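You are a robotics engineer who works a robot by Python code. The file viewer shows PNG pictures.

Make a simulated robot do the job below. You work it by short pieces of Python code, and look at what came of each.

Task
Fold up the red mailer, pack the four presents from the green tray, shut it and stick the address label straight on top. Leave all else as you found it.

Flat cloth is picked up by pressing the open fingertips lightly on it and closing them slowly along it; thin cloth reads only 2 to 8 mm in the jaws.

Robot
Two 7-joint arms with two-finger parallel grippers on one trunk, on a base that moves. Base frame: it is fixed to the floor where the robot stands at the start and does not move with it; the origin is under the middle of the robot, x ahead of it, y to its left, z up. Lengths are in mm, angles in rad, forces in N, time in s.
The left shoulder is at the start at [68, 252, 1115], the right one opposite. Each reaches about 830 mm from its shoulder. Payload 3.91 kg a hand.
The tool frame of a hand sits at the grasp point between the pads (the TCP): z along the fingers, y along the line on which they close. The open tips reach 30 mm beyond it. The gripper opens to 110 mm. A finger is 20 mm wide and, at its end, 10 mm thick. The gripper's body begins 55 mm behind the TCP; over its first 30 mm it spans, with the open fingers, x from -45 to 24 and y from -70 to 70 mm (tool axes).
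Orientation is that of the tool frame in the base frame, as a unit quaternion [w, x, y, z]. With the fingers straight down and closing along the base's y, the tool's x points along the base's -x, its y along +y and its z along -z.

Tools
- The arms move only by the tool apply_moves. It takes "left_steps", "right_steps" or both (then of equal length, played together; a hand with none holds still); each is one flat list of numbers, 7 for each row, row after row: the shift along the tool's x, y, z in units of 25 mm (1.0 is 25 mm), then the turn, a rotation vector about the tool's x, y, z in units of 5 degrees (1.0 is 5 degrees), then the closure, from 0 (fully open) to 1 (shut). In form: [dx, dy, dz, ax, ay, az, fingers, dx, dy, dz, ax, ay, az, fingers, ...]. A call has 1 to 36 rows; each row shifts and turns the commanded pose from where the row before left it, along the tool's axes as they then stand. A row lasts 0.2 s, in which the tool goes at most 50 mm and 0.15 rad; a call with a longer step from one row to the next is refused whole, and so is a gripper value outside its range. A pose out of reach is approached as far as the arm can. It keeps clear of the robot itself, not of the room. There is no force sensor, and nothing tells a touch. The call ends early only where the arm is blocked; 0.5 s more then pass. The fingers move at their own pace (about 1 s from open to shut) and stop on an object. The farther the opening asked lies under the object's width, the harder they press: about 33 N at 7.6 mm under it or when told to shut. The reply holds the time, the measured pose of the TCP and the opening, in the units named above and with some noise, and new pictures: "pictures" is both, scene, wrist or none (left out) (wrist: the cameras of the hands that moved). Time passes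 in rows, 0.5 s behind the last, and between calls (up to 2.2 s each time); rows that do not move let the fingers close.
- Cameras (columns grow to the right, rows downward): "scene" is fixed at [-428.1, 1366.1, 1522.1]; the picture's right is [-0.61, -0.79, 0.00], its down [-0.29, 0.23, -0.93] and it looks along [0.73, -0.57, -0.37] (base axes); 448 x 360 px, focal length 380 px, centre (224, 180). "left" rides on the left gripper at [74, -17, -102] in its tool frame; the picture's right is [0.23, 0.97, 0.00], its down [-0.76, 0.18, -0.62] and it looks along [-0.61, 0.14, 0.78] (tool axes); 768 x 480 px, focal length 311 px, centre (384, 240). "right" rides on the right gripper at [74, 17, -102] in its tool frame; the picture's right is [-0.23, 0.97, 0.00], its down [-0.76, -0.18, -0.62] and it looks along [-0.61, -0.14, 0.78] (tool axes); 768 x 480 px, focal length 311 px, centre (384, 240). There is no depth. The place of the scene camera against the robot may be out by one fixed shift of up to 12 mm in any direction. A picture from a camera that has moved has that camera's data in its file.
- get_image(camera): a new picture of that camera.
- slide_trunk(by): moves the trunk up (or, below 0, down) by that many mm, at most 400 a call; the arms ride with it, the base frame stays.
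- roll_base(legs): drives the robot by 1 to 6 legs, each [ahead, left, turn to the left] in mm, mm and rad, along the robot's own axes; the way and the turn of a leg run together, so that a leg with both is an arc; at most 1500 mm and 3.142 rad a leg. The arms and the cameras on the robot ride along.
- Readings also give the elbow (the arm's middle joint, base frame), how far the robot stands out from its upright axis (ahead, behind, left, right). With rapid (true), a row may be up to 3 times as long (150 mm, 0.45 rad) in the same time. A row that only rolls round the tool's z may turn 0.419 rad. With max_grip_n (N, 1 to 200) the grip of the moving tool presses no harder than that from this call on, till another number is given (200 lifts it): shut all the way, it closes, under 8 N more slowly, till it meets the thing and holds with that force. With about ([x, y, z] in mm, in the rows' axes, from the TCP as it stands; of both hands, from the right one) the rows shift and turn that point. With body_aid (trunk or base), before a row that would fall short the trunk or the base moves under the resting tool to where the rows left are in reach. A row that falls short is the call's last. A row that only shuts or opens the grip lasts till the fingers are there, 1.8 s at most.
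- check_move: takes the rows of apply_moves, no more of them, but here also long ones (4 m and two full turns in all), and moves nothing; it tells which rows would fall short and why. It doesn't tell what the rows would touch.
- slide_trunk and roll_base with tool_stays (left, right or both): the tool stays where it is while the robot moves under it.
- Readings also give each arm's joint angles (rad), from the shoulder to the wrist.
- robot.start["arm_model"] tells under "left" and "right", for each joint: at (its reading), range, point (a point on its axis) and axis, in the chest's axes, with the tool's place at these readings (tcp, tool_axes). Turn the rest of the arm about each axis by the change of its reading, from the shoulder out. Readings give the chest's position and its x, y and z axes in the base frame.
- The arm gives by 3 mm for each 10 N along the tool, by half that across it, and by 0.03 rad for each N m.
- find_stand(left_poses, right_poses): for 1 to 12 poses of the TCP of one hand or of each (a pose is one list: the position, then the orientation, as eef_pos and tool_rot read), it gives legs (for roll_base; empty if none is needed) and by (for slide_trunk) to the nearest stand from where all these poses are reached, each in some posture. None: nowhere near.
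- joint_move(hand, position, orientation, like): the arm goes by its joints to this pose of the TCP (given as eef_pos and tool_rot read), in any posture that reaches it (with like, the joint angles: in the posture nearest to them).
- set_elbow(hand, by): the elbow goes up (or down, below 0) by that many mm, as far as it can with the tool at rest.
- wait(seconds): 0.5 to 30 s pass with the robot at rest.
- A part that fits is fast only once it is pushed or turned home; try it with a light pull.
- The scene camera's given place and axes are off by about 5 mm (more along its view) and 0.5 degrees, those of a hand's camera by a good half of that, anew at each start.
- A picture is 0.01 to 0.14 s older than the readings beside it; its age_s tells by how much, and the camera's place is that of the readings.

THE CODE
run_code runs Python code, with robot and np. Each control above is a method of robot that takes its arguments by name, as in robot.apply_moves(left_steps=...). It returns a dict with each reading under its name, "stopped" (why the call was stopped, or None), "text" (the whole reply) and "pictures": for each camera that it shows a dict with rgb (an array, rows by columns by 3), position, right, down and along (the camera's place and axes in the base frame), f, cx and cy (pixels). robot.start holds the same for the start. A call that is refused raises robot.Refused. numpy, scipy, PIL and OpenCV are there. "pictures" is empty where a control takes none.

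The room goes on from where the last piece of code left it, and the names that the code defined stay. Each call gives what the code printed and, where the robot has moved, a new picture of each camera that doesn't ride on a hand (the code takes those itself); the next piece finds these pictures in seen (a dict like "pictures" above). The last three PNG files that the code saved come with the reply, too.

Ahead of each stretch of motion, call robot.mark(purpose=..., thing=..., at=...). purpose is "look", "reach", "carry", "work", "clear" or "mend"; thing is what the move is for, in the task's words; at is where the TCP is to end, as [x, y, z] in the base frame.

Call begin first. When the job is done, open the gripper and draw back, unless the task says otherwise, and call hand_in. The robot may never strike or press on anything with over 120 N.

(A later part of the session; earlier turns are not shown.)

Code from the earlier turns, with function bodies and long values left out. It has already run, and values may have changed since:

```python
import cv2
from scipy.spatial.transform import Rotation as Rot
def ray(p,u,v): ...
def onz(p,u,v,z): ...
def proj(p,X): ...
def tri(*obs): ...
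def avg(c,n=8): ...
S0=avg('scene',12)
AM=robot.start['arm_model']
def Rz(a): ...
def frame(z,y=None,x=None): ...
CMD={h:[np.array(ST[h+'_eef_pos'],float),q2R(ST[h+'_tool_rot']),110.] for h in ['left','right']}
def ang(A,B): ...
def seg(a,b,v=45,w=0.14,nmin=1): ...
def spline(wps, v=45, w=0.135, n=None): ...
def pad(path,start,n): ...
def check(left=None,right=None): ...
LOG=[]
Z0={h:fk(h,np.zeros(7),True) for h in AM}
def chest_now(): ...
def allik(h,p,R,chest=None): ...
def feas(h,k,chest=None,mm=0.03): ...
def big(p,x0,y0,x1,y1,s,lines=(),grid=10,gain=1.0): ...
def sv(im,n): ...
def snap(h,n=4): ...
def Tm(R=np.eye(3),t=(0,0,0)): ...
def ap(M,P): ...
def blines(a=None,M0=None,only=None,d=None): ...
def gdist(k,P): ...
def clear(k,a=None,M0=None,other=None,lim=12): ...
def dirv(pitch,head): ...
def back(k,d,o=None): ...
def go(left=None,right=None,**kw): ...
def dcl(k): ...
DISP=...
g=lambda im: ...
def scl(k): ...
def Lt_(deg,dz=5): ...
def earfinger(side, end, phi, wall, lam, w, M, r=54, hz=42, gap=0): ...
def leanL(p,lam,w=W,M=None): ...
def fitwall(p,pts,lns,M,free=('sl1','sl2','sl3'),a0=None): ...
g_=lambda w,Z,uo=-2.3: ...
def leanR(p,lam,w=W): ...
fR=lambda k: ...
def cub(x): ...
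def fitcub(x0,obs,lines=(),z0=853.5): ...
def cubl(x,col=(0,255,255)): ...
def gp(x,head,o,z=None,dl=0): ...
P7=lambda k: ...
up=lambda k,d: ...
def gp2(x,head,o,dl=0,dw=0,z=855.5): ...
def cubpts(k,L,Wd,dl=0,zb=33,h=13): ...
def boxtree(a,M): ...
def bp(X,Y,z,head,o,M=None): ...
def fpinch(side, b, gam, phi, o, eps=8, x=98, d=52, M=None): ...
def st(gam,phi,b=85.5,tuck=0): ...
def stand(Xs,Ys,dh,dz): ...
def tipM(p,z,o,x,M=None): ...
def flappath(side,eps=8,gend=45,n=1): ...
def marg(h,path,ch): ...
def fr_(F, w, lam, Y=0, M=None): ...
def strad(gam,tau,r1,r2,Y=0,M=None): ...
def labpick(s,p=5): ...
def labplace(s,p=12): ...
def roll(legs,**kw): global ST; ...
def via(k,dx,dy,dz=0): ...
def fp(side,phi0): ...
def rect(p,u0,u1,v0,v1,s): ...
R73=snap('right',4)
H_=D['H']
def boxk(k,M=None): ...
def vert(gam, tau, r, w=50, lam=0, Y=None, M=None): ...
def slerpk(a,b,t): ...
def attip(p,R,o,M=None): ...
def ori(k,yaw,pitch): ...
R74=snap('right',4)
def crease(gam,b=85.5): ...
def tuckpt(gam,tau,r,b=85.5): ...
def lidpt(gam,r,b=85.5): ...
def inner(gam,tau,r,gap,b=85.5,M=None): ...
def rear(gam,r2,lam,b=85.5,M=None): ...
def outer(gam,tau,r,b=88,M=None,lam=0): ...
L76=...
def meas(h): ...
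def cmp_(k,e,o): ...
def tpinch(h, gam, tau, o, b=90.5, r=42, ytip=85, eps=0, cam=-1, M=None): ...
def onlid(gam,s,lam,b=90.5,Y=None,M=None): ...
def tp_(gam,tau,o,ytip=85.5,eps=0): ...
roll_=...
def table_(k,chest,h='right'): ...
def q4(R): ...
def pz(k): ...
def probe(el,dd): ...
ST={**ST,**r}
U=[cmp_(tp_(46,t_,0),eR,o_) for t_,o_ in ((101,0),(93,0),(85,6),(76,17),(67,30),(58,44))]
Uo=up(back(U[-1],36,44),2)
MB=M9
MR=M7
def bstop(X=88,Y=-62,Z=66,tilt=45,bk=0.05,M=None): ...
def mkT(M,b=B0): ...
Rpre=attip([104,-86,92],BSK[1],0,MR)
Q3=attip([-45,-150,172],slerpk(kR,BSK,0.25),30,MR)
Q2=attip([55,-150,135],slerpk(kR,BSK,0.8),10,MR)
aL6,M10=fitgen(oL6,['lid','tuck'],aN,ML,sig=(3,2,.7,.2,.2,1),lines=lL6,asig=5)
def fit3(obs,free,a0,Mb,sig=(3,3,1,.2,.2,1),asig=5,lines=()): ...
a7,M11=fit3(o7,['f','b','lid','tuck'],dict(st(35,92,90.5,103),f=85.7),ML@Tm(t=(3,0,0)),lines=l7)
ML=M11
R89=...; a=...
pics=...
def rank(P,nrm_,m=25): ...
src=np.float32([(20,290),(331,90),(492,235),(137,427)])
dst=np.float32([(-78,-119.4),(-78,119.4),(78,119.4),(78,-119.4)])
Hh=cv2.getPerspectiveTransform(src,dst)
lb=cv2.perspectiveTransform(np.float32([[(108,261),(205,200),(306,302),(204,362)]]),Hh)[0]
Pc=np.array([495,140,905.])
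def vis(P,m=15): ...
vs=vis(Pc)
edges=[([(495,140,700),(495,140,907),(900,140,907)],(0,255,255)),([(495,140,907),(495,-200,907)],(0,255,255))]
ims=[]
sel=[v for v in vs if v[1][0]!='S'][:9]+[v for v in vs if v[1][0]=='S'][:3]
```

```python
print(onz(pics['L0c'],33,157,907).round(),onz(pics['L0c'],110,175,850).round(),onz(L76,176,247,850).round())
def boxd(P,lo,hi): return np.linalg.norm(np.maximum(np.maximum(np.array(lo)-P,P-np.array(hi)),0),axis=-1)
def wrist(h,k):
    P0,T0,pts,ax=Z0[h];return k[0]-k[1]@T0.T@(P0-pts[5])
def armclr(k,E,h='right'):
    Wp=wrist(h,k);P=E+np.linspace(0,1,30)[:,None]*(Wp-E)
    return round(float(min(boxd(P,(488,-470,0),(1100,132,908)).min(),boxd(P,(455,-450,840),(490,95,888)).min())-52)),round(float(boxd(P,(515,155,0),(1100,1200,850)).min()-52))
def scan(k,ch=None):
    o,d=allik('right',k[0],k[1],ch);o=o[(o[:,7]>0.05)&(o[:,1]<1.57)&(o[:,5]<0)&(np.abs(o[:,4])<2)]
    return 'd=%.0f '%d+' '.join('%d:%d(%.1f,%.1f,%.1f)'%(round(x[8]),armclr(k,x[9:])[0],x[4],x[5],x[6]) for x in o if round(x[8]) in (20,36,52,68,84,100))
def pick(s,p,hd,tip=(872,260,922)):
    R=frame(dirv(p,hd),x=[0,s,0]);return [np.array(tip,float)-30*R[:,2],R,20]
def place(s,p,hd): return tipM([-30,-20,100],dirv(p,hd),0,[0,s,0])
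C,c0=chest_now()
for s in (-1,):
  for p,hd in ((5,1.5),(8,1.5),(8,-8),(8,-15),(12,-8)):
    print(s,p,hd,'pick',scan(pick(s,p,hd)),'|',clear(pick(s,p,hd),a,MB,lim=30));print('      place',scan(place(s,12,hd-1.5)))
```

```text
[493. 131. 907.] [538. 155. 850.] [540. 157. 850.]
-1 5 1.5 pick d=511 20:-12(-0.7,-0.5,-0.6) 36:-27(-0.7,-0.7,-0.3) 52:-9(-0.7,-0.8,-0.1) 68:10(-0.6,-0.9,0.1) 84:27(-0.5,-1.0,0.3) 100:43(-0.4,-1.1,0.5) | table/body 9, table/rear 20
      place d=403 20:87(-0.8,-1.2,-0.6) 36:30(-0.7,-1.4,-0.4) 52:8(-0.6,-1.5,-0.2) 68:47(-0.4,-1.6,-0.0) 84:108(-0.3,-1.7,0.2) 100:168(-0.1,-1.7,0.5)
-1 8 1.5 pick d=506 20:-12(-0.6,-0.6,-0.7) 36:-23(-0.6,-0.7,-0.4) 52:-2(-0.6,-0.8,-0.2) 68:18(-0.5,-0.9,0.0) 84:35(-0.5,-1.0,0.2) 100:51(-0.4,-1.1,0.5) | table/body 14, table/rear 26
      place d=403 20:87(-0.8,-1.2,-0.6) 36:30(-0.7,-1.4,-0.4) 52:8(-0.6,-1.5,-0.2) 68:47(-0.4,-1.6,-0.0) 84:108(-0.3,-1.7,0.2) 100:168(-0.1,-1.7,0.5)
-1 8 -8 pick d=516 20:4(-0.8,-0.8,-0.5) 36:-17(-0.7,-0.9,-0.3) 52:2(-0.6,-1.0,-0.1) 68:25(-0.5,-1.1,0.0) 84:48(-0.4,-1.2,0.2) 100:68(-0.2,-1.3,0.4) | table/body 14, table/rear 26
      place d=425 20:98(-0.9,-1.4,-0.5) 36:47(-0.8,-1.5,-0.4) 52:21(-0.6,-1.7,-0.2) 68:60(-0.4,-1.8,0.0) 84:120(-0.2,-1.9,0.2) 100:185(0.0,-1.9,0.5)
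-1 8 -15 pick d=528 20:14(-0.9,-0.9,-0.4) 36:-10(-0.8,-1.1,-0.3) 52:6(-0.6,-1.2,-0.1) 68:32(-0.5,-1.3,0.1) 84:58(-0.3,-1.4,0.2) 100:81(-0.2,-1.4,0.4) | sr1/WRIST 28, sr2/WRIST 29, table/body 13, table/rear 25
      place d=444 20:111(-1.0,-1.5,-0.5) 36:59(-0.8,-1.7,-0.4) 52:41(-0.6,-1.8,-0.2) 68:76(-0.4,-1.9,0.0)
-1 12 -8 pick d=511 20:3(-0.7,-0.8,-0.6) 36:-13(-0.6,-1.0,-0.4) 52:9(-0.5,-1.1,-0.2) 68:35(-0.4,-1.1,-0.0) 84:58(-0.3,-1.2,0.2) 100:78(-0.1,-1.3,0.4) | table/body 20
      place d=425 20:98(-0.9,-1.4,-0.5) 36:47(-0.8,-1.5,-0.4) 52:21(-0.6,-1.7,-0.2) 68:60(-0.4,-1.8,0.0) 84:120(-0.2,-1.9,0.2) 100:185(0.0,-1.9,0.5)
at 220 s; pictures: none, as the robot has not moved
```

```python
import ast
def parse(t):
    d={}
    for l in t.split('\n'):
        if ': ' in l:
            k,v=l.split(': ',1)
            try: d[k]=ast.literal_eval(v)
            except Exception: pass
    return d
rg=np.array(AM['right']['range']);mid=rg.mean(1);half=(rg[:,1]-rg[:,0])/2
def fam(h,k,ch,q):
    o,d=allik(h,k[0],k[1],ch)
    if o is None: return None
    o=o[(o[:,7]>0)&(np.sign(o[:,5])==np.sign(q[5]))&((o[:,1]<1.57)==(q[1]<1.57))]
    return o if len(o) else None
def opt(o,p): return int(o[(np.abs((o[:,:7]-mid)/half)**p).sum(1).argmin(),8])
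seenq=set()
for t in LOG[-70:]:
    d=parse(t)
    if 'chest axes' not in d: continue
    ch=(np.array(d['chest axes']).T,np.array(d['chest position']))
    for h in ('right',):
        q=np.array(d[h+'_joint angles']);key=tuple((q*8).round())
        if key in seenq: continue
        seenq.add(key)
        k=[np.array(d[h+'_eef_pos']),Rot.from_quat(np.roll(d[h+'_tool_rot'],-1)).as_matrix(),0];o=fam(h,k,ch,q)
        if o is None: continue
        j=np.linalg.norm(o[:,9:]-d[h+'_elbow'],axis=1).argmin()
        print(d['clock'],h,q.round(1),'psi',int(o[j,8]),'opt2/4/8',opt(o,2),opt(o,4),opt(o,8))
for k in (pick(-1,8,-8),pick(-1,8,1.5),place(-1,12,-9.5),place(-1,12,0)):
    o=fam('right',k,None,[0,0,0,0,0,-1,0]);print(opt(o,2),opt(o,4),opt(o,8))
```

```text
89.3 right [ 2.4  0.5 -2.1  2.   1.3 -1.   1.4] psi 116 opt2/4/8 59 84 92
97.4 right [ 2.3  0.6 -2.1  2.   1.3 -0.8  1.3] psi 112 opt2/4/8 59 76 84
113.2 right [ 2.4  0.2 -2.   1.8  1.3 -1.   1.4] psi 116 opt2/4/8 56 84 92
116.2 right [ 2.4  0.3 -2.   1.9  1.9 -1.2  1.2] psi 116 opt2/4/8 72 92 100
118.9 right [ 2.1  0.9 -1.7  1.4  2.4 -1.3  0. ] psi 96 opt2/4/8 56 72 76
121.5 right [ 2.3  0.7 -1.9  1.7  2.1 -1.1  0.6] psi 104 opt2/4/8 59 76 80
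122.9 right [ 2.4  0.5 -2.   1.7  1.9 -1.1  0.9] psi 112 opt2/4/8 64 84 92
125.5 right [ 2.4  0.4 -2.1  1.7  1.8 -1.1  0.9] psi 119 opt2/4/8 64 88 96
126.9 right [ 2.5  0.4 -2.2  2.   1.3 -0.9  1.4] psi 119 opt2/4/8 59 84 92
127.4 right [ 2.5  0.4 -2.2  2.   1.3 -0.9  1.4] psi 119 opt2/4/8 59 84 92
130.6 right [ 2.6  0.5 -2.1  2.   1.6 -1.   1.2] psi 119 opt2/4/8 64 88 96
133.5 right [ 2.6  1.  -1.9  2.1  1.9 -1.6  0.5] psi 96 opt2/4/8 72 84 92
178.4 right [ 2.4  0.3 -1.7  0.8  2.  -1.8 -1. ] psi 96 opt2/4/8 64 80 100
179.7 right [ 2.3  0.3 -1.7  0.9  2.  -1.7 -1. ] psi 96 opt2/4/8 59 80 100
182.1 right [ 2.3  0.3 -1.7  0.9  2.  -1.7 -1. ] psi 96 opt2/4/8 59 80 100
184.9 right [ 2.6  0.4 -1.9  1.5  1.9 -1.4  1.1] psi 112 opt2/4/8 64 88 100
186.9 right [ 2.5  0.5 -2.1  2.3  0.6 -1.4  2.1] psi 119 opt2/4/8 36 72 96
188.5 right [ 2.6  0.5 -2.1  2.5  0.7 -1.5  2.2] psi 119 opt2/4/8 16 84 104
192.6 right [ 2.1  0.4 -1.7  0.8  2.4 -1.3  0.2] psi 96 opt2/4/8 32 56 64
194.9 right [ 2.1  0.4 -1.7  1.   2.4 -1.2  0.3] psi 96 opt2/4/8 44 59 64
197.3 right [ 2.1  0.4 -1.7  1.   2.4 -1.2  0.3] psi 96 opt2/4/8 44 59 64
199.9 right [ 1.3  1.  -0.7  1.9  2.6 -0.9  1. ] psi 68 opt2/4/8 52 36 28
201.2 right [ 1.3  0.9 -0.7  1.9  2.5 -0.9  1. ] psi 64 opt2/4/8 52 40 28
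205.2 right [ 1.   0.8 -0.8  1.7  2.5 -0.9  0.8] psi 64 opt2/4/8 52 36 28
208.7 right [ 0.9  0.6 -0.5  1.5  2.2 -1.2 -0.8] psi 44 opt2/4/8 44 36 32
211.5 right [ 0.9  0.8 -0.5  1.6  2.4 -1.1 -0. ] psi 56 opt2/4/8 48 36 32
216.0 right [ 1.6  0.2 -1.   0.6  1.8 -1.4  0.2] psi 59 opt2/4/8 28 52 59
44 44 40
48 48 48
20 20 20
28 24 24
at 220 s; pictures: none, as the robot has not moved
```

```python
def fkq(h,q,ch=None):
    C,c0=ch or chest_now();P0,T0,pts,ax=Z0[h];R=np.eye(3);t=np.zeros(3);A_=[];Pj=[]
    for i in range(7):
        a_=R@ax[i];p_=R@pts[i]+t;A_.append(C@a_);Pj.append(C@p_+c0)
        Ri=Rot.from_rotvec(a_*q[i]).as_matrix();R=Ri@R;t=Ri@(t-p_)+p_
    p=C@(R@P0+t)+c0;J=np.array([np.r_[np.cross(a_,p-pj)/300,a_] for a_,pj in zip(A_,Pj)]).T
    return p,C@R@T0,J,Pj[3]
def simik(h,path,q,ch=None,sub=4):
    q=np.array(q,float);p,R,_,_=fkq(h,q,ch);prev=[p,R,0];out=[]
    for k in path:
        for s_ in seg(prev,k,v=1e9,w=1e9,nmin=sub):
            for it in range(3):
                p,R,J,E=fkq(h,q,ch);e=np.r_[(s_[0]-p)/300,Rot.from_matrix(s_[1]@R.T).as_rotvec()];q=q+J.T@np.linalg.solve(J@J.T+1e-4*np.eye(6),e)
        prev=k;out.append((q.copy(),fkq(h,q,ch)[3]))
    return out
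print(fkq('right',ST['right_joint angles'])[0],ST['right_eef_pos'])
o=simik('right',spline(roll_),[1.03,0.82,-0.78,1.73,2.52,-0.94,0.81]);print('roll',o[-1][0].round(2),o[-1][1].round(),'real [0.86 0.56 -0.49 1.52 2.22 -1.2 -0.77] 429,43,964')
o=simik('right',U+[Uo],[0.86,0.56,-0.49,1.52,2.22,-1.2,-0.77]);print('unroll',o[-1][0].round(2),o[-1][1].round(),'real [0.86 0.75 -0.54 1.65 2.38 -1.13 -0.02] 429,-9,992')
o=simik('right',spline([Uo,Q3,Q2,Rpre]),[0.86,0.75,-0.54,1.65,2.38,-1.13,-0.02]);print('back',o[-1][0].round(2),o[-1][1].round(),'real [1.64 0.19 -1.04 0.45 1.82 -1.45 0.12] 548,211,1125')
kR=CMD['right'];PK=pick(-1,8,-6);print(np.degrees(ang(kR[1],PK[1])))
def atw(p,R,o): return [np.array(p,float)-30*R[:,2],R,o]
Rv=frame(dirv(24,-6),x=[0,-1,0]);Pv=atw([812,268,945],Rv,24)
V1=attip([104,-86,92],kR[1],2,MR)
V2=atw([800,380,965],slerpk(kR,Pv,0.35),10);V3=atw([805,305,960],slerpk(kR,Pv,0.75),18)
PR=spline([kR,V1,V2,V3,Pv],v=40)
full=PR+seg(Pv,back(PK,40))+seg(back(PK,40),PK)
aS=dict(a7,lid=89,tuck=88,b=91)
for k,(q,E) in zip(full,simik('right',full,ST['right_joint angles'])): print((k[0]+30*k[1][:,2]).round(),q.round(2),E.round(),armclr(k,E),dcl(k),clear(k,aS,MB,other=meas('left'),lim=25))
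check(right=full)
```

```text
[756.55476143 477.6096687  938.19681926] [757.1, 477.3, 938.6]
roll [ 0.85  0.58 -0.49  1.53  2.22 -1.19 -0.76] [429.  40. 963.] real [0.86 0.56 -0.49 1.52 2.22 -1.2 -0.77] 429,43,964
unroll [ 0.87  0.77 -0.55  1.66  2.4  -1.12 -0.03] [429. -14. 997.] real [0.86 0.75 -0.54 1.65 2.38 -1.13 -0.02] 429,-9,992
back [ 1.64  0.19 -1.03  0.44  1.81 -1.45  0.1 ] [ 545.  213. 1127.] real [1.64 0.19 -1.04 0.45 1.82 -1.45 0.12] 548,211,1125
137.40810958423035
[772. 479. 943.] [ 1.64  0.19 -1.03  0.44  1.81 -1.45  0.1 ] [ 545.  213. 1127.] (181, 196) disp body 74 b/fing 20, lid/fing 20, dr/fing 25, other 94
[779. 462. 950.] [ 1.66  0.25 -1.07  0.55  1.75 -1.45  0.11] [ 548.  195. 1132.] (180, 218) disp body 78 sr1/fing 23, other 98
[785. 444. 955.] [ 1.68  0.3  -1.12  0.66  1.69 -1.45  0.12] [ 551.  178. 1137.] (181, 235) disp body 82 other 103
[790. 426. 960.] [ 1.69  0.35 -1.16  0.77  1.63 -1.45  0.12] [ 553.  161. 1142.] (183, 240) disp body 87 other 111
[794. 409. 963.] [ 1.71  0.41 -1.2   0.88  1.57 -1.44  0.12] [ 554.  144. 1146.] (186, 244) disp body 94 other 116
[797. 394. 965.] [ 1.72  0.45 -1.24  0.98  1.5  -1.43  0.12] [ 553.  129. 1150.] (190, 249) disp f- 100 other 120
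[800. 379. 965.] [ 1.73  0.5  -1.28  1.08  1.42 -1.41  0.12] [ 552.  114. 1153.] (193, 254) disp f- 86 other 120
[802. 366. 965.] [ 1.74  0.54 -1.32  1.19  1.34 -1.4   0.13] [ 551.  101. 1155.] (195, 257) disp f- 75 other 118
[803. 354. 964.] [ 1.75  0.58 -1.36  1.29  1.25 -1.38  0.14] [ 549.   88. 1158.] (198, 260) disp f- 67 other 118
[803. 343. 963.] [ 1.75  0.62 -1.41  1.38  1.15 -1.37  0.15] [ 546.   76. 1159.] (199, 260) disp f- 61 other 121
[803. 332. 962.] [ 1.76  0.65 -1.45  1.47  1.05 -1.37  0.17] [ 544.   66. 1160.] (200, 258) disp f- 57 other 124
[803. 322. 961.] [ 1.76  0.68 -1.5   1.55  0.94 -1.36  0.18] [ 541.   56. 1161.] (197, 248) disp f- 55 other 117
[804. 312. 961.] [ 1.76  0.71 -1.54  1.63  0.82 -1.36  0.19] [ 538.   47. 1160.] (192, 235) disp f- 55 other 112
[805. 303. 960.] [ 1.76  0.73 -1.59  1.69  0.7  -1.36  0.19] [ 535.   39. 1159.] (185, 220) disp f- 54 other 111
[807. 293. 958.] [ 1.75  0.76 -1.64  1.74  0.57 -1.35  0.2 ] [ 532.   32. 1156.] (174, 202) disp f+ 51 other 113
[809. 284. 954.] [ 1.74  0.78 -1.69  1.77  0.43 -1.35  0.2 ] [ 528.   25. 1152.] (160, 181) disp f+ 46 other 120
[811. 276. 950.] [ 1.72  0.79 -1.75  1.8   0.28 -1.34  0.21] [ 525.   19. 1147.] (142, 157) disp f+ 42 other 134
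[812. 268. 945.] [ 1.7   0.81 -1.8   1.81  0.13 -1.34  0.22] [ 521.   14. 1141.] (123, 132) disp f+ 38 other 147
[819. 267. 939.] [ 1.66  0.79 -1.82  1.77 -0.01 -1.35  0.3 ] [ 521.   19. 1130.] (105, 108) disp f+ 29 other 148
[826. 265. 933.] [ 1.63  0.77 -1.84  1.72 -0.13 -1.36  0.37] [ 521.   26. 1119.] (87, 82) disp f+ 21 other 152
[833. 264. 928.] [ 1.59  0.74 -1.86  1.65 -0.25 -1.38  0.45] [ 521.   34. 1107.] (70, 56) disp f+ 14 table/body 19, other 161
[872. 260. 922.] [ 1.59  0.69 -1.85  1.48 -0.24 -1.25  0.47] [ 526.   48. 1106.] (68, 51) disp f- 8 table/body 14, other 175
every row is in reach
at 220 s; pictures: scene
```

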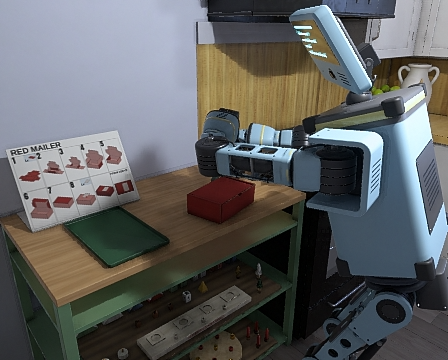

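```python
PK=pick(-1,4,1.5)
Rv=frame(dirv(22,1.5),x=[0,-1,0]);Pv=atw([812,258,946],Rv,24)
V2=atw([798,378,965],slerpk(kR,Pv,0.35),10);V3=atw([802,298,960],slerpk(kR,Pv,0.75),18)
PR=spline([kR,V1,V2,V3,Pv],v=42,w=0.143)
PLc=place(-1,11,0)
lift=up(back(PK,30),45);mid_=atw([740,370,1000],slerpk(PK,PLc,0.6),0)
full=PR+seg(Pv,back(PK,40))+seg(back(PK,40),PK)+spline([PK,lift,mid_,up(PLc,25),PLc])
for i,(k,(q,E)) in enumerate(zip(full,simik('right',full,ST['right_joint angles']))):
    if i>=len(PR)-1: print((k[0]+30*k[1][:,2]).round(),q.round(2),E.round(),armclr(k,E),dcl(k),scl(k),clear(k,aS,MB,other=meas('left'),lim=25))
print([clear(k,aS,MB,lim=20) for k in PR])
t=check(right=full)
if 'every row' in t:
    robot.mark(purpose='reach',thing='address label',at=[float(x) for x in Pv[0]])
    r=go(right=PR)
    R90=snap('right',5);L90=snap('left',3)
    lab=[([(846,298,922),(852,221,922),(969,222,922),(965,299,922),(846,298,922)],(0,255,255))]
    sv(big(R90,0,0,768,480,1.5,lines=lab,grid=50),'a')
```

```text
[812. 258. 946.] [ 1.61  0.92 -1.71  1.86  0.01 -1.18  0.2 ] [ 501.  -19. 1129.] (103, 126) disp f+ 39 stove cam 56 other 188
[819. 258. 939.] [ 1.56  0.89 -1.72  1.81 -0.16 -1.19  0.29] [ 501.  -12. 1115.] (80, 97) disp f+ 29 stove cam 40 other 188
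[826. 259. 932.] [ 1.51  0.86 -1.74  1.74 -0.33 -1.21  0.38] [ 501.   -4. 1101.] (58, 68) disp f+ 21 stove cam 28 other 194
[832. 259. 925.] [ 1.46  0.82 -1.75  1.65 -0.48 -1.23  0.47] [ 501.    6. 1087.] (38, 38) disp f- 16 stove cam 26 table/body 11, table/rear 21, other 205
[872. 260. 922.] [ 1.48  0.76 -1.74  1.48 -0.47 -1.12  0.5 ] [ 510.   25. 1086.] (39, 35) disp f- 8 stove cam 25 table/body 8, table/rear 18, other 209
[852. 259. 958.] [ 1.53  0.83 -1.73  1.65 -0.41 -1.18  0.41] [ 506.    4. 1104.] (62, 72) disp f+ 14 stove cam 35 other 194
[821. 270. 981.] [ 1.56  0.89 -1.73  1.82 -0.37 -1.24  0.34] [ 501.  -12. 1115.] (81, 98) disp f+ 46 stove cam 59 other 186
[793. 300. 991.] [ 1.57  0.87 -1.73  1.92 -0.34 -1.3   0.28] [ 505.   -6. 1117.] (98, 113) disp f+ 74 stove cam 86 other 162
[768. 334. 998.] [ 1.58  0.82 -1.72  1.98 -0.3  -1.36  0.24] [ 513.   10. 1114.] (110, 123) disp f+ 102 stove cam 114 other 133
[ 743.  367. 1000.] [ 1.58  0.75 -1.72  2.03 -0.28 -1.43  0.2 ] [ 520.   29. 1110.] (117, 129) disp f+ 136 stove cam 140 f/BODY 23, efr/BODY 22, sr1/BODY 18, sr2/BODY 18, sr3/BODY 23, other 102
[715. 399. 999.] [ 1.57  0.67 -1.73  2.06 -0.28 -1.51  0.18] [ 527.   54. 1101.] (119, 131) disp f+ 172 stove cam 165 f/BODY 16, lid/BODY 14, tuck/BODY 15, efr/BODY 16, dr/BODY 14, sr1/BODY 13, sr2/BODY 13, sr3/BODY 13, other 68
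[687. 430. 997.] [ 1.55  0.58 -1.73  2.07 -0.27 -1.6   0.16] [ 532.   84. 1091.] (118, 134) disp f+ 210 stove cam 192 f/BODY 12, lid/BODY 15, tuck/BODY 15, efr/BODY 16, dr/BODY 23, sr1/BODY 16, sr2/BODY 18, sr3/BODY 18, other 34
[660. 462. 993.] [ 1.53  0.48 -1.73  2.06 -0.28 -1.67  0.14] [ 534.  117. 1081.] (115, 139) disp f+ 248 stove cam 220 f/BODY 21, other -1
[633. 494. 984.] [ 1.51  0.37 -1.74  2.04 -0.28 -1.72  0.13] [ 531.  149. 1069.] (110, 143) disp f+ 287 stove cam 248 other 7
[625. 504. 950.] [ 1.46  0.34 -1.78  1.97 -0.33 -1.69  0.17] [ 524.  158. 1052.] (95, 119) disp f- 295 stove cam 249 f/fing 16, lid/fing 11, tuck/fing 14, other 38
['', '', '', '', '', '', '', '', '', '', '', '', '', '', '', '', '']
every row is in reach
left [ 631.9  550.7 1028.7] err [-2.3 -2.9 -3.8] rot err [-0.3 -0.4  0.5] open 30.2 q [ 1.84  0.18 -1.41  1.39  1.31 -1.63 -0.38] elbow [387.6, 758.3, 1176.8]
right [786.  259.5 955.6] err [ 1.8  2.2 -1.6] rot err [-0.1 -0.2 -0.1] open 24.2 q [ 1.62  0.9  -1.73  1.84  0.   -1.18  0.21] elbow [505.3, -16.3, 1129.3]
t 224.6 chest [133.0, 389.0, 1205.3] stopped None
>> right joints allow a turn about the tool's z of: [4.538, -3.665]
at 225 s; pictures: scene, a.png
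```

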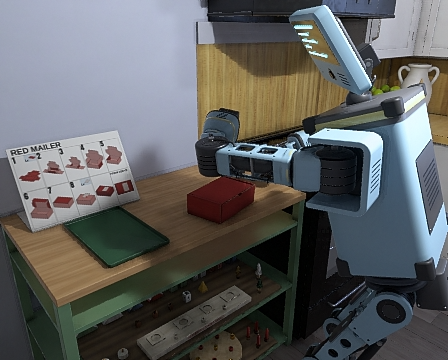

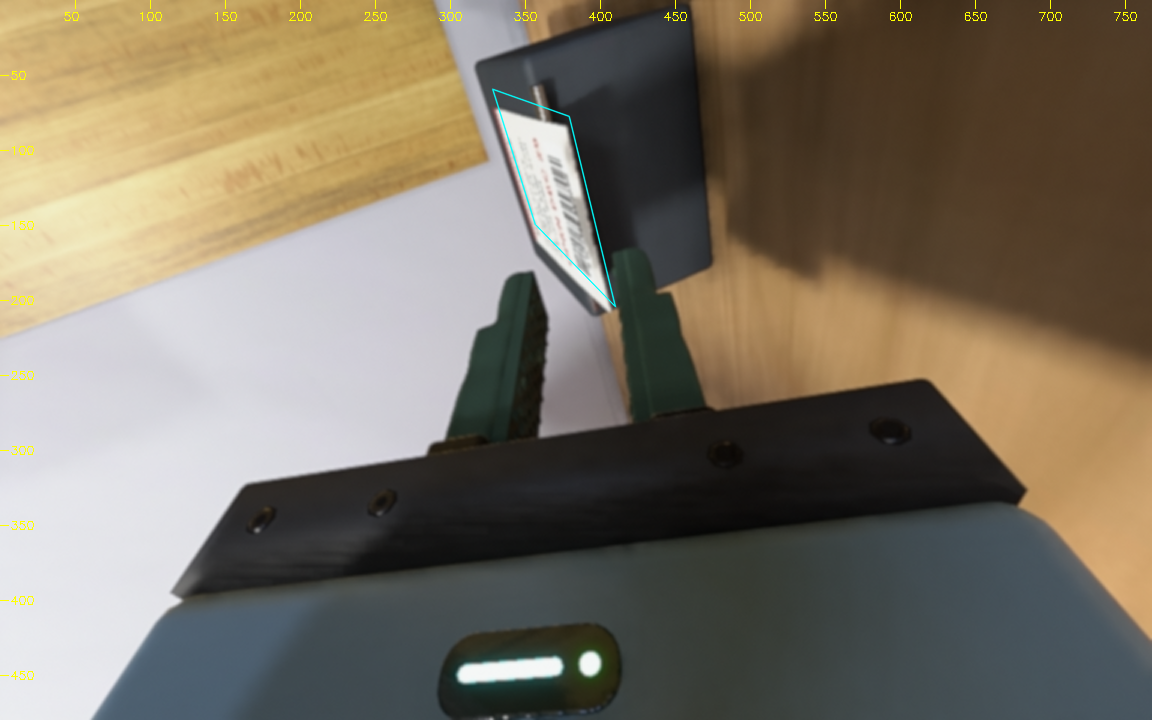

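```python
sv(big(R90,305,35,435,220,5.5,grid=10),'a')
sv(big(pics['L2c'],0,40,90,190,7,grid=10),'b')
sv(big(R74,185,175,305,220,9,grid=10),'c')
```

```text
at 225 s; pictures: a.png, b.png, c.png
```

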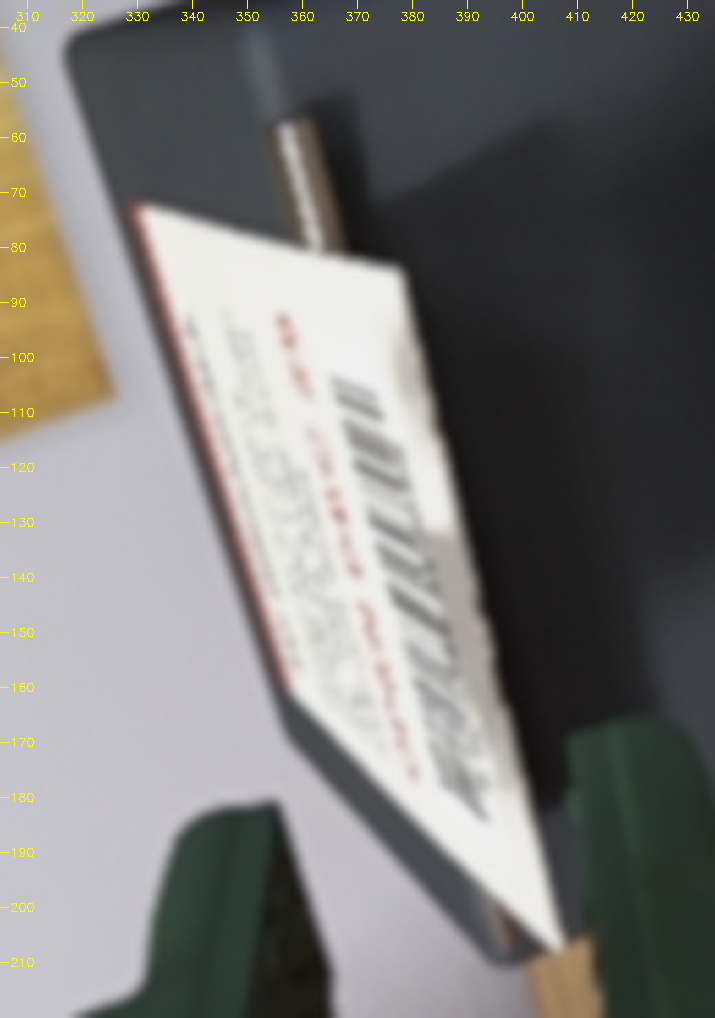

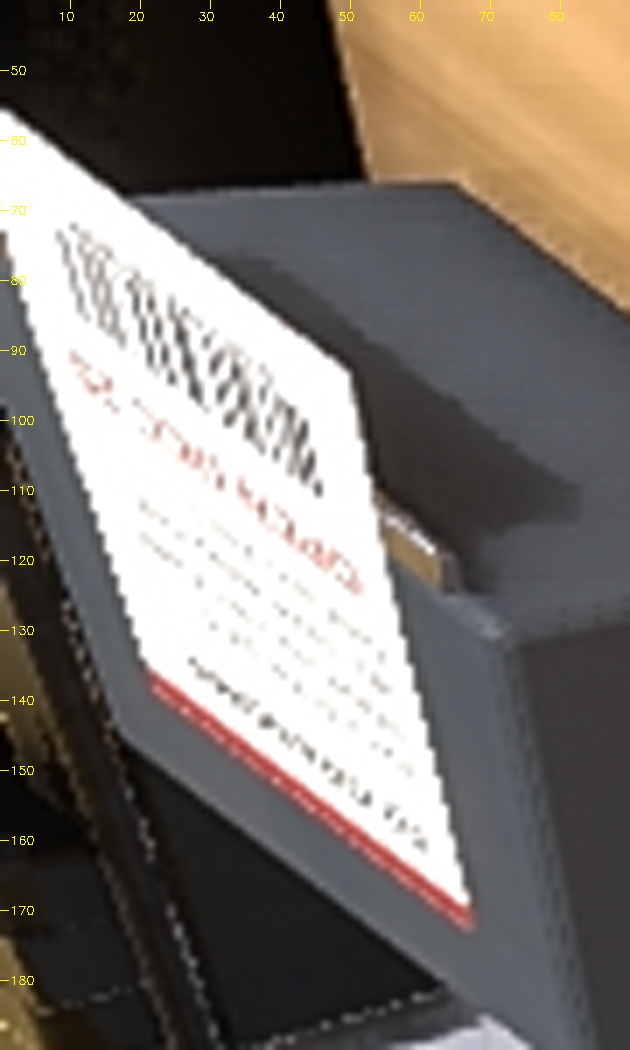

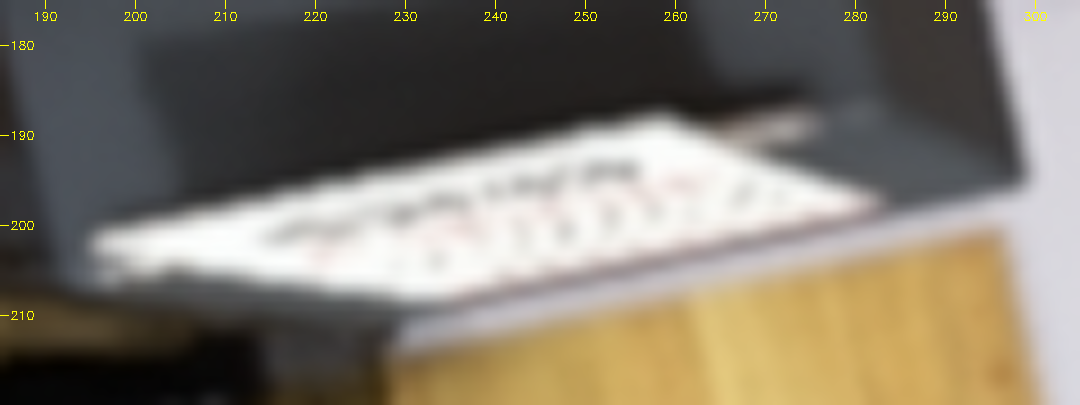

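```python
L2c_=pics['L2c']
for n,obs in dict(FL=[(R90,407.5,208),(L2c_,50,93),(R74,258.5,187.5)],FR=[(R90,378.5,84),(R74,194.5,202)],BL=[(R90,357,161),(L2c_,67.7,172.5),(R74,284,198)],BR=[(R90,328.5,72),(L2c_,21,137),(R74,233,208.5)]).items():
    print(n,tri(*obs),tri(*[o for o in obs if o[0] is not L2c_]))
from scipy.optimize import least_squares
def labpts(x):
    cx,cy,cz,yw,Ln,Wn,dz=x;R=Rz(yw)
    return np.array([[cx,cy,cz]])+np.array([[0,Wn/2,dz],[0,-Wn/2,dz],[Ln,Wn/2,0],[Ln,-Wn/2,0]])@R.T
ob=[(R90,0,407.5,208,1),(R90,1,378.5,84,1),(R90,2,357,161,1),(R90,3,328.5,72,1),(R74,0,258.5,187.5,.6),(R74,1,194.5,202,.6),(R74,2,284,198,.6),(R74,3,233,208.5,.6),(L2c_,0,50,93,.3),(L2c_,2,67.7,172.5,.3),(L2c_,3,21,137,.3)]
s=least_squares(lambda x:np.concatenate([w*(proj(c,labpts(x)[i])-(u,v)) for c,i,u,v,w in ob]+[[(x[4]-114)/3,(x[5]-76)/2]]),[848,262,922,1,114,76,0]);LX=s.x;print(LX.round(1),s.fun.round(1))
for z in (921,923): print('bar',onz(R90,361.5,56.5,z).round(1),onz(R90,367,81,z).round(1),onz(R90,357,57,z+1).round(1))
print('holder foot',onz(R90,474,177,850).round(1),onz(R90,461,5,850).round(1))
```

```text
FL (array([844.8, 298.2, 924.7]), [0.6, 0.7, 1.0]) (array([843. , 297.6, 925.1]), [0.3, 0.3])
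FR (array([846.2, 222.4, 925.8]), [0.6, 0.6]) (array([846.2, 222.4, 925.8]), [0.6, 0.6])
BL (array([956.9, 305.7, 927. ]), [0.5, 0.7, 1.1]) (array([954.8, 305.2, 927.5]), [0.5, 0.5])
BR (array([960.8, 228.1, 927. ]), [1.0, 1.0, 1.8]) (array([955. , 228.1, 927.9]), [0.3, 0.3])
[845.7 260.5 926.9   3.3 112.1  76.   -2. ] [ 0.6  0.3 -0.5 -0.2 -0.2 -0.6 -0.1  0.2  0.6 -0.   0.2 -0.7 -0.2 -0.4
  0.9 -0.4 -0.1 -0.5 -0.4 -0.5 -0.1 -0.3 -0.6  0. ]
bar [878.4 213.4 921. ] [879.4 226.6 921. ] [884.3 213.8 922. ]
bar [871.6 212.4 923. ] [872.5 225.1 923. ] [877.1 212.7 924. ]
holder foot [882.1 323.6 850. ] [886.6 205.9 850. ]
at 225 s; pictures: none, as the robot has not moved
```

```python
eR=np.array([1.8,2.2,-1.8])
u=dirv(0,3.3);tipP=np.array([845,260.3,925.8])+20*u
PK=pick(-1,4,3.3,tipP);PK[2]=22
A1=back(PK,34);A1[2]=24
PR=spline([CMD['right'],cmp_(A1,eR,24),cmp_(back(PK,15),eR,23),cmp_(PK,eR,22)],v=17,w=0.11)
for k,(q,E) in zip(PR,simik('right',PR,ST['right_joint angles'])): print((k[0]+eR+30*k[1][:,2]).round(1),armclr(k,E),scl(k),clear(k,aS,MB,lim=25))
t=check(right=PR)
if 'every row' in t:
    robot.mark(purpose='reach',thing='address label',at=[float(x) for x in PK[0]])
    r=go(right=PR)
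    R91=snap('right',4)
    sv(big(R91,250,0,520,310,3,grid=20,gain=1.3),'a')
    k=meas('right');print(k[0]+30*k[1][:,2],tipP)
```

```text
[817.  259.4 934.9] (77, 95) stove cam 36 
[823.3 259.2 929.2] (55, 66) stove cam 23 
[832.  259.5 928. ] (38, 43) stove cam 20 table/body 16
[848.5 260.5 926.9] (38, 42) stove cam 20 table/body 15, table/rear 25
[865.  261.5 925.8] (39, 41) stove cam 20 table/body 13, table/rear 23
every row is in reach
left [ 631.8  550.6 1028.6] err [-2.4 -3.  -3.9] rot err [-0.3 -0.4  0.5] open 30.2 q [ 1.84  0.18 -1.41  1.38  1.31 -1.63 -0.38] elbow [382.7, 761.7, 1180.8]
right [836.9 259.4 928.3] err [ 3.6  1.9 -1.4] rot err [-0.  -0.1 -0.1] open 22.2 q [ 1.51  0.78 -1.78  1.52 -0.47 -1.11  0.52] elbow [513.6, 20.4, 1093.3]
t 226.2 chest [132.1, 388.8, 1205.6] stopped None
>> right joints allow a turn about the tool's z of: [5.061, -4.014]
[866.78359325 261.08045747 926.26360189] [864.96683633 261.45128054 925.8       ]
at 226 s; pictures: scene, a.png
```

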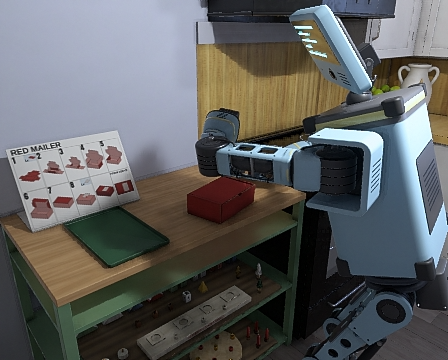

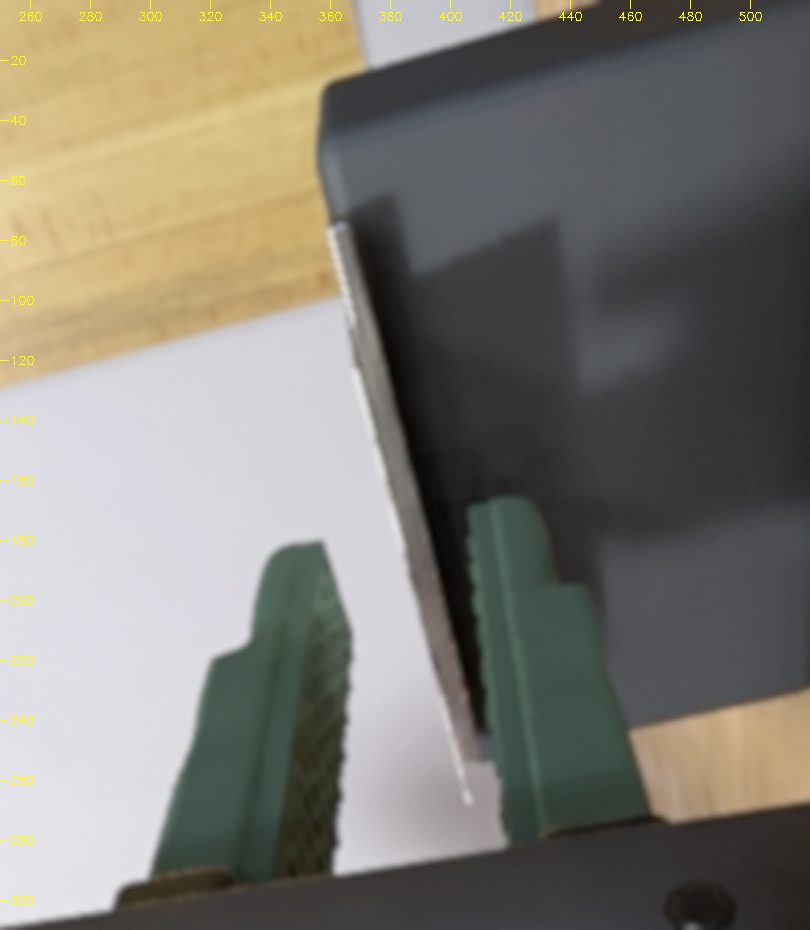

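```python
k0=CMD['right'];kc=[k0[0],k0[1],0]
def sh_(k,dx,dz): return [k[0]+dx*u+[0,0,dz],k[1],0]
PR=[kc,sh_(kc,0.5,5),sh_(kc,1.5,13),sh_(kc,3,23),sh_(kc,3,36)]
robot.mark(purpose='carry',thing='address label',at=[float(x) for x in PR[-1][0]])
r=go(right=PR)
R92=snap('right',4);L92=snap('left',4);S92=avg('scene',4)
sv(big(R92,0,0,768,480,1.5,grid=50,gain=1.3),'a')
sv(big(L92,330,150,630,330,3.5,grid=20,gain=1.3),'b')
```

```text
left [ 631.9  550.6 1028.7] err [-2.3 -3.  -3.8] rot err [-0.3 -0.4  0.5] open 30.2 q [ 1.84  0.18 -1.41  1.38  1.31 -1.63 -0.38] elbow [382.7, 761.7, 1180.8]
right [837.7 259.9 964.3] err [ 1.4  2.2 -1.4] rot err [-0.1  0.  -0.1] open 0.0 q [ 1.56  0.82 -1.74  1.6  -0.41 -1.11  0.43] elbow [509.0, 5.2, 1111.7]
t 227.9 chest [132.2, 388.9, 1205.6] stopped None
>> right joints allow a turn about the tool's z of: [4.887, -3.84]
at 228 s; pictures: scene, a.png, b.png
```

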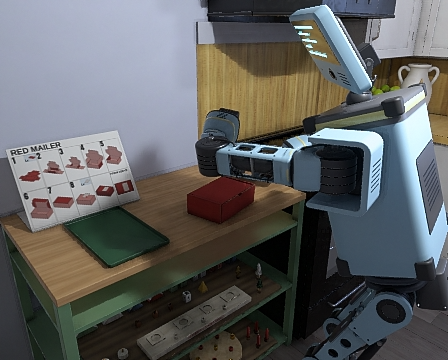

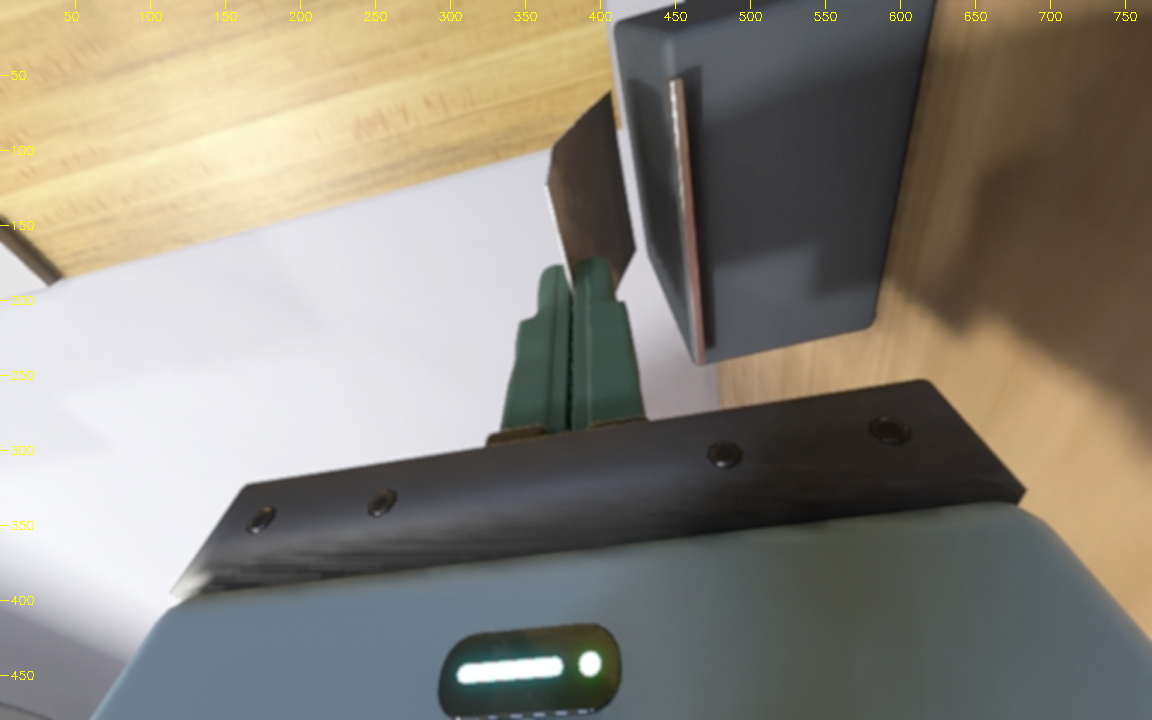

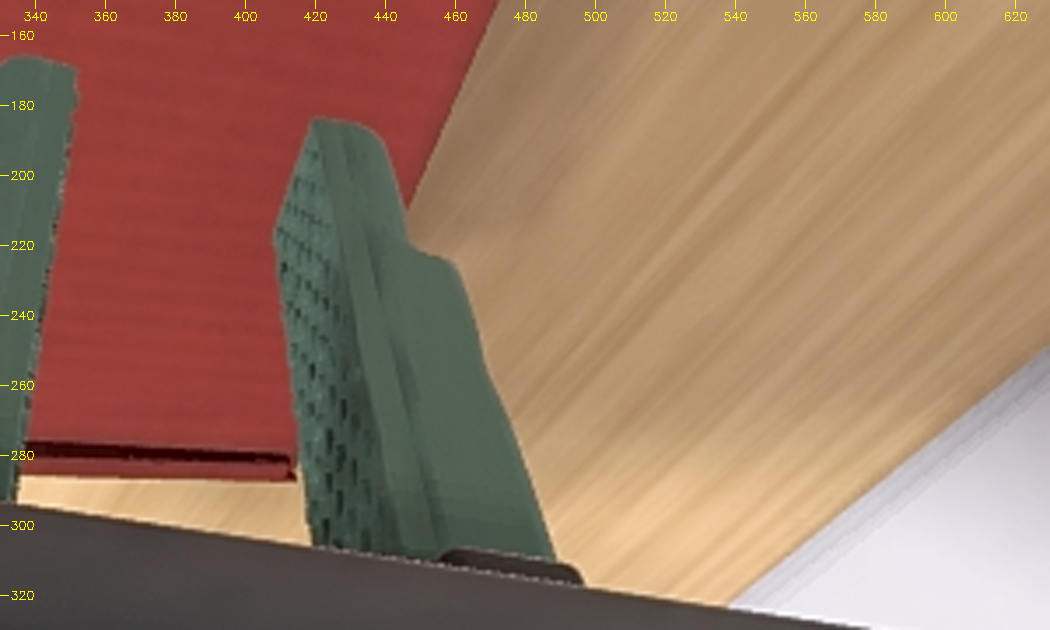

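```python
sv(big(R92,345,45,445,205,6.5,grid=10,gain=1.6),'a')
k=meas('right')
def intool(c,k,uv,x):
    o,d=ray(c,*uv);o=k[1].T@(o-k[0]);d=k[1].T@d;return (o+d*(x-o[0])/d[0]).round(1)
for uv in [(363.5,124),(368,97),(386,79),(406,61)]: print(uv,intool(R92,k,uv,38))
for uv in [(423,166)]: print(uv,intool(R92,k,uv,-38))
```

```text
(363.5, 124) [38.  -0.8 16.6]
(368, 97) [38.  -0.7 55.6]
(386, 79) [38.   8.2 84.8]
(406, 61) [ 38.   21.4 122. ]
(423, 166) [-38.   21.2 125.7]
at 228 s; pictures: a.png
```

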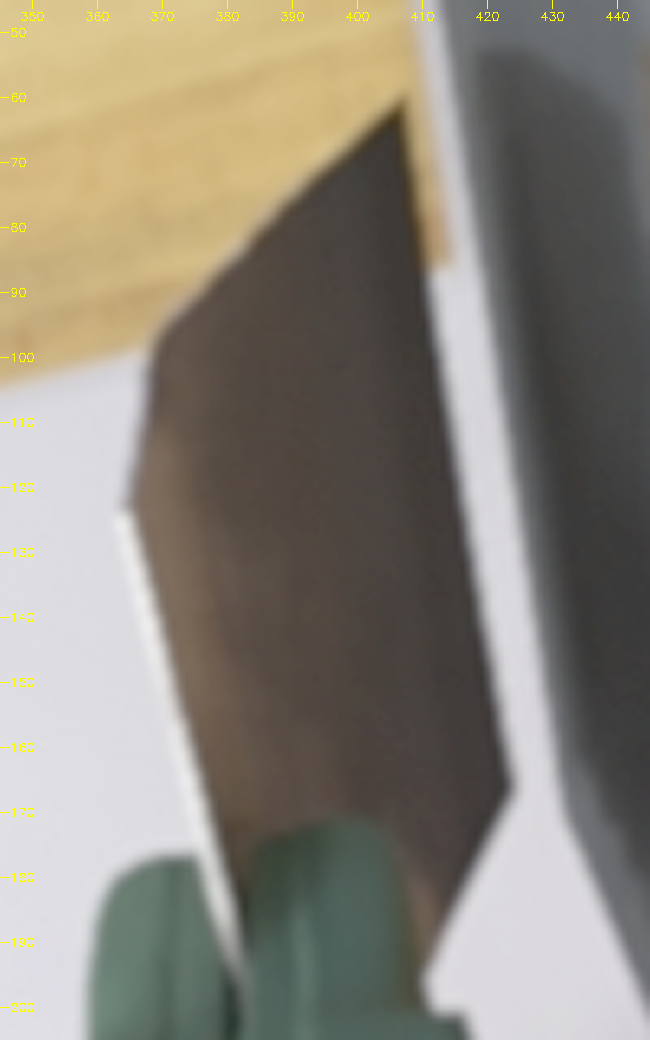

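```python
sv(big(L92,190,0,580,310,3,grid=20,gain=1.3,lines=blines(aS,ML,only=['lid','f'])),'a')
MR=MR@np.linalg.inv(M10)@M11 if False else MR
oR8=[(R89,'sr1',(77,-79.5),(298,251)),(R89,'sl1',(77,79),(570,66))]
sv(big(R89,150,0,620,270,2.5,grid=20,gain=1.6,lines=blines(aS,MR@Tm(t=(2.5,0,0)),only=['lid','sr1','sl1'])),'b')
```

```text
at 228 s; pictures: a.png, b.png
```

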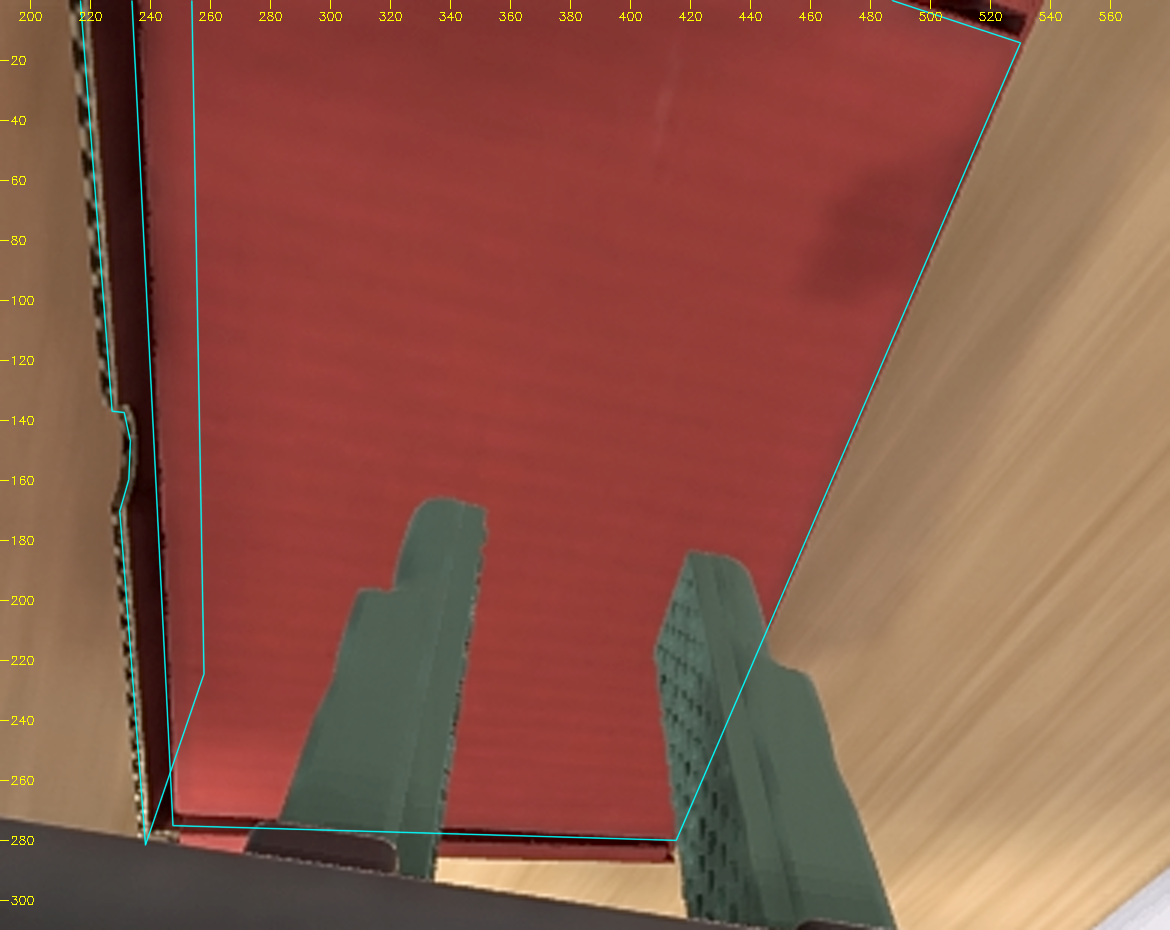

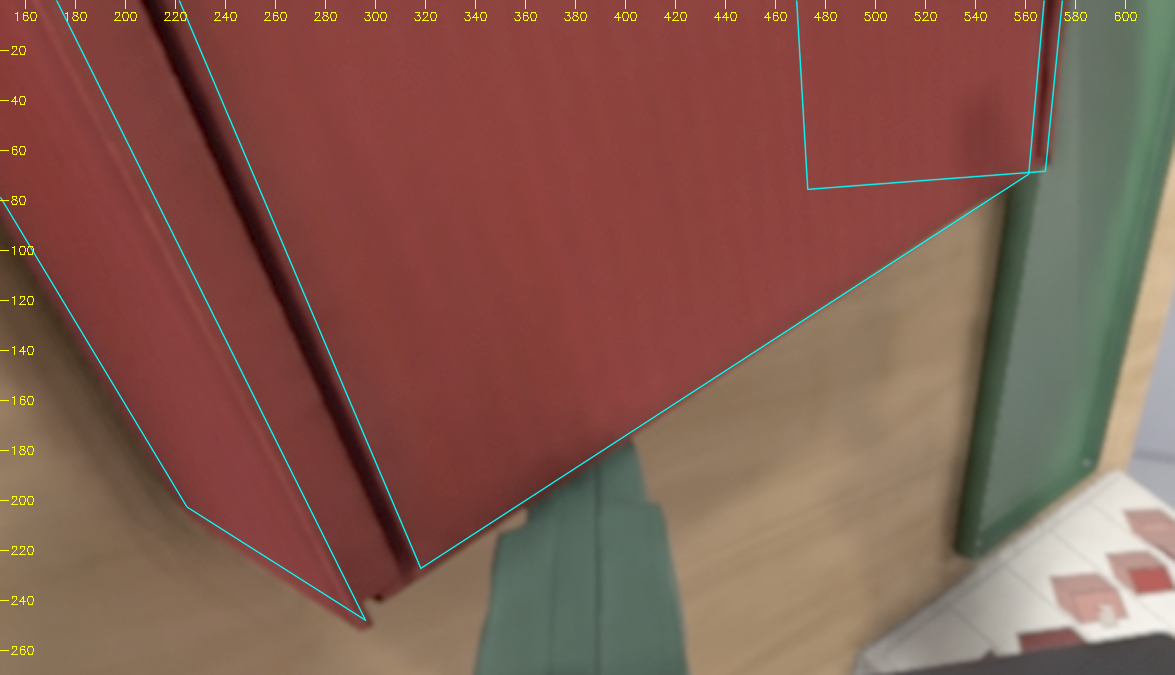

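```python
oA=[(L92,'sr1',(77,-80),(414,287)),(L92,'lid',(151,-108,-1.2),(247.5,271)),(L92,'f',(-H_,11),(228,137)),(L92,'f',(-H_,-11),(229,170))]
lA=[(L92,'f',(-H_,-100),(-H_,100),uv) for uv in [(215,5),(236.5,275)]]+[(L92,'lid',(0,-100,-1.2),(0,100,-1.2),uv) for uv in [(531,17),(446,210)]]+[(L92,'lid',(151,-100,-1),(151,100,-1),uv) for uv in [(236,5),(243,180)]]+[(L92,'lid',(0,108,-1),(150,108,-1),(510,7))]+[(L92,'sr1',(-77,-80),(77,-80),uv) for uv in [(340,286)]]
aA,MA=fit3(oA,['f','b','lid'],aS,ML,lines=lA,asig=2)
print(MA[:3,3].round(1),np.degrees(np.arctan2(MA[1,0],MA[0,0])).round(2))
MRn=MR@Tm(Rz(0.4),(2.6,-1,0));print(MRn[:3,3].round(1),np.degrees(np.arctan2(MRn[1,0],MRn[0,0])).round(2))
ML=MA;MR=MRn;MB=Tm(MA[:3,:3],(MA[:3,3]+MRn[:3,3])/2)
def place(X,Z,p=11,Y=-20,hd=0,o=0): return tipM([X,Y,Z],dirv(p,hd),o,[0,-1,0],MB)
kR=CMD['right'];eR=np.array([1.2,2.2,-1.6]);eL=np.array([-2.3,-3,-3.8])
HV=place(-33.5,133)
C1=atw([835,264,990],slerpk(kR,HV,0.2),0);C2=atw([725,345,1002],slerpk(kR,HV,0.55),0);C3=atw([645,440,998],slerpk(kR,HV,0.85),0)
PR=spline([kR,C1,C2,C3,cmp_(HV,eR,0)],v=34)
def lpress(X,Z,Y=-14,lam=12):
    l=np.radians(lam);return tipM([X+8*np.cos(l),Y,Z+8*np.sin(l)],[np.sin(l),0,-np.cos(l)],0,[0,1,0],ML)
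LH=lpress(38,140)
PL=spline([CMD['left'],cmp_(LH,eL,0)],v=14)
n=len(PR)
for k,l,(q,E) in zip(PR,pad(PL,CMD['left'],n),simik('right',PR,ST['right_joint angles'])):
    far=k[0]+k[1]@[0,21,123];print((k[0]+30*k[1][:,2]).round(),'far',ap(np.linalg.inv(MB),far).round(),q[4:].round(2),armclr(k,E),clear(k,aS,MB,other=l,lim=22),'label-L %.0f'%min(gdist(l,np.array([k[0]+k[1]@[x,y,z] for x in (-38,0,38) for y,z in ((0,54),(10,88),(21,123))])).values()))
check(PL+seg(LH,lpress(38,78))+seg(lpress(38,78),lpress(0,78))+seg(lpress(0,78),lpress(-38,78)),PR+seg(HV,place(-42,93)))
```

```text
pose [ 0.4 -0.2 -0.8  0.1  0.  -0.2] {'f': 84.8, 'b': 91.1, 'lid': 91.2} gam -2.3 res [ 0.1  1.4  0.   0.2 -1.4 -0.4  0.2 -0.1 -1.1 -0.5  0.3 -0.2  0.4 -0.3
 -0.3 -0.7]
[649.4 529.5 849.1] 17.15
[650.4 531.3 850.5] 17.2
[843. 263. 987.] far [ 194. -331.  108.] [-0.36 -1.13  0.36] (83, 104) other 199 label-L 288
[812. 272. 995.] far [ 168. -310.  115.] [-0.34 -1.19  0.32] (92, 115) other 186 label-L 253
[785. 291. 999.] far [ 147. -282.  118.] [-0.33 -1.26  0.29] (100, 122) other 161 label-L 216
[ 759.  313. 1001.] far [ 129. -252.  119.] [-0.32 -1.34  0.26] (107, 126) other 131 label-L 179
[ 735.  336. 1002.] far [ 112. -221.  119.] [-0.31 -1.42  0.23] (112, 129) other 99 label-L 143
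[ 710.  359. 1002.] far [  96. -190.  118.] [-0.3  -1.49  0.21] (115, 132) f/BODY 20, sr1/BODY 19, sr2/BODY 21, other 74 label-L 118
[ 687.  383. 1001.] far [  80. -158.  117.] [-0.3  -1.57  0.18] (117, 137) other 55 label-L 94
[ 665.  409. 1000.] far [  67. -125.  114.] [-0.29 -1.64  0.16] (117, 143) other 50 label-L 64
[646. 437. 998.] far [ 57. -91. 112.] [-0.28 -1.69  0.14] (117, 150) other 52 label-L 35
[633. 468. 993.] far [ 53. -56. 106.] [-0.27 -1.72  0.13] (115, 152) other 55 label-L 26
[623. 499. 984.] far [ 52. -22.  96.] [-0.27 -1.72  0.13] (111, 148) other 63 label-L 34
every row is in reach
at 228 s; pictures: scene
```

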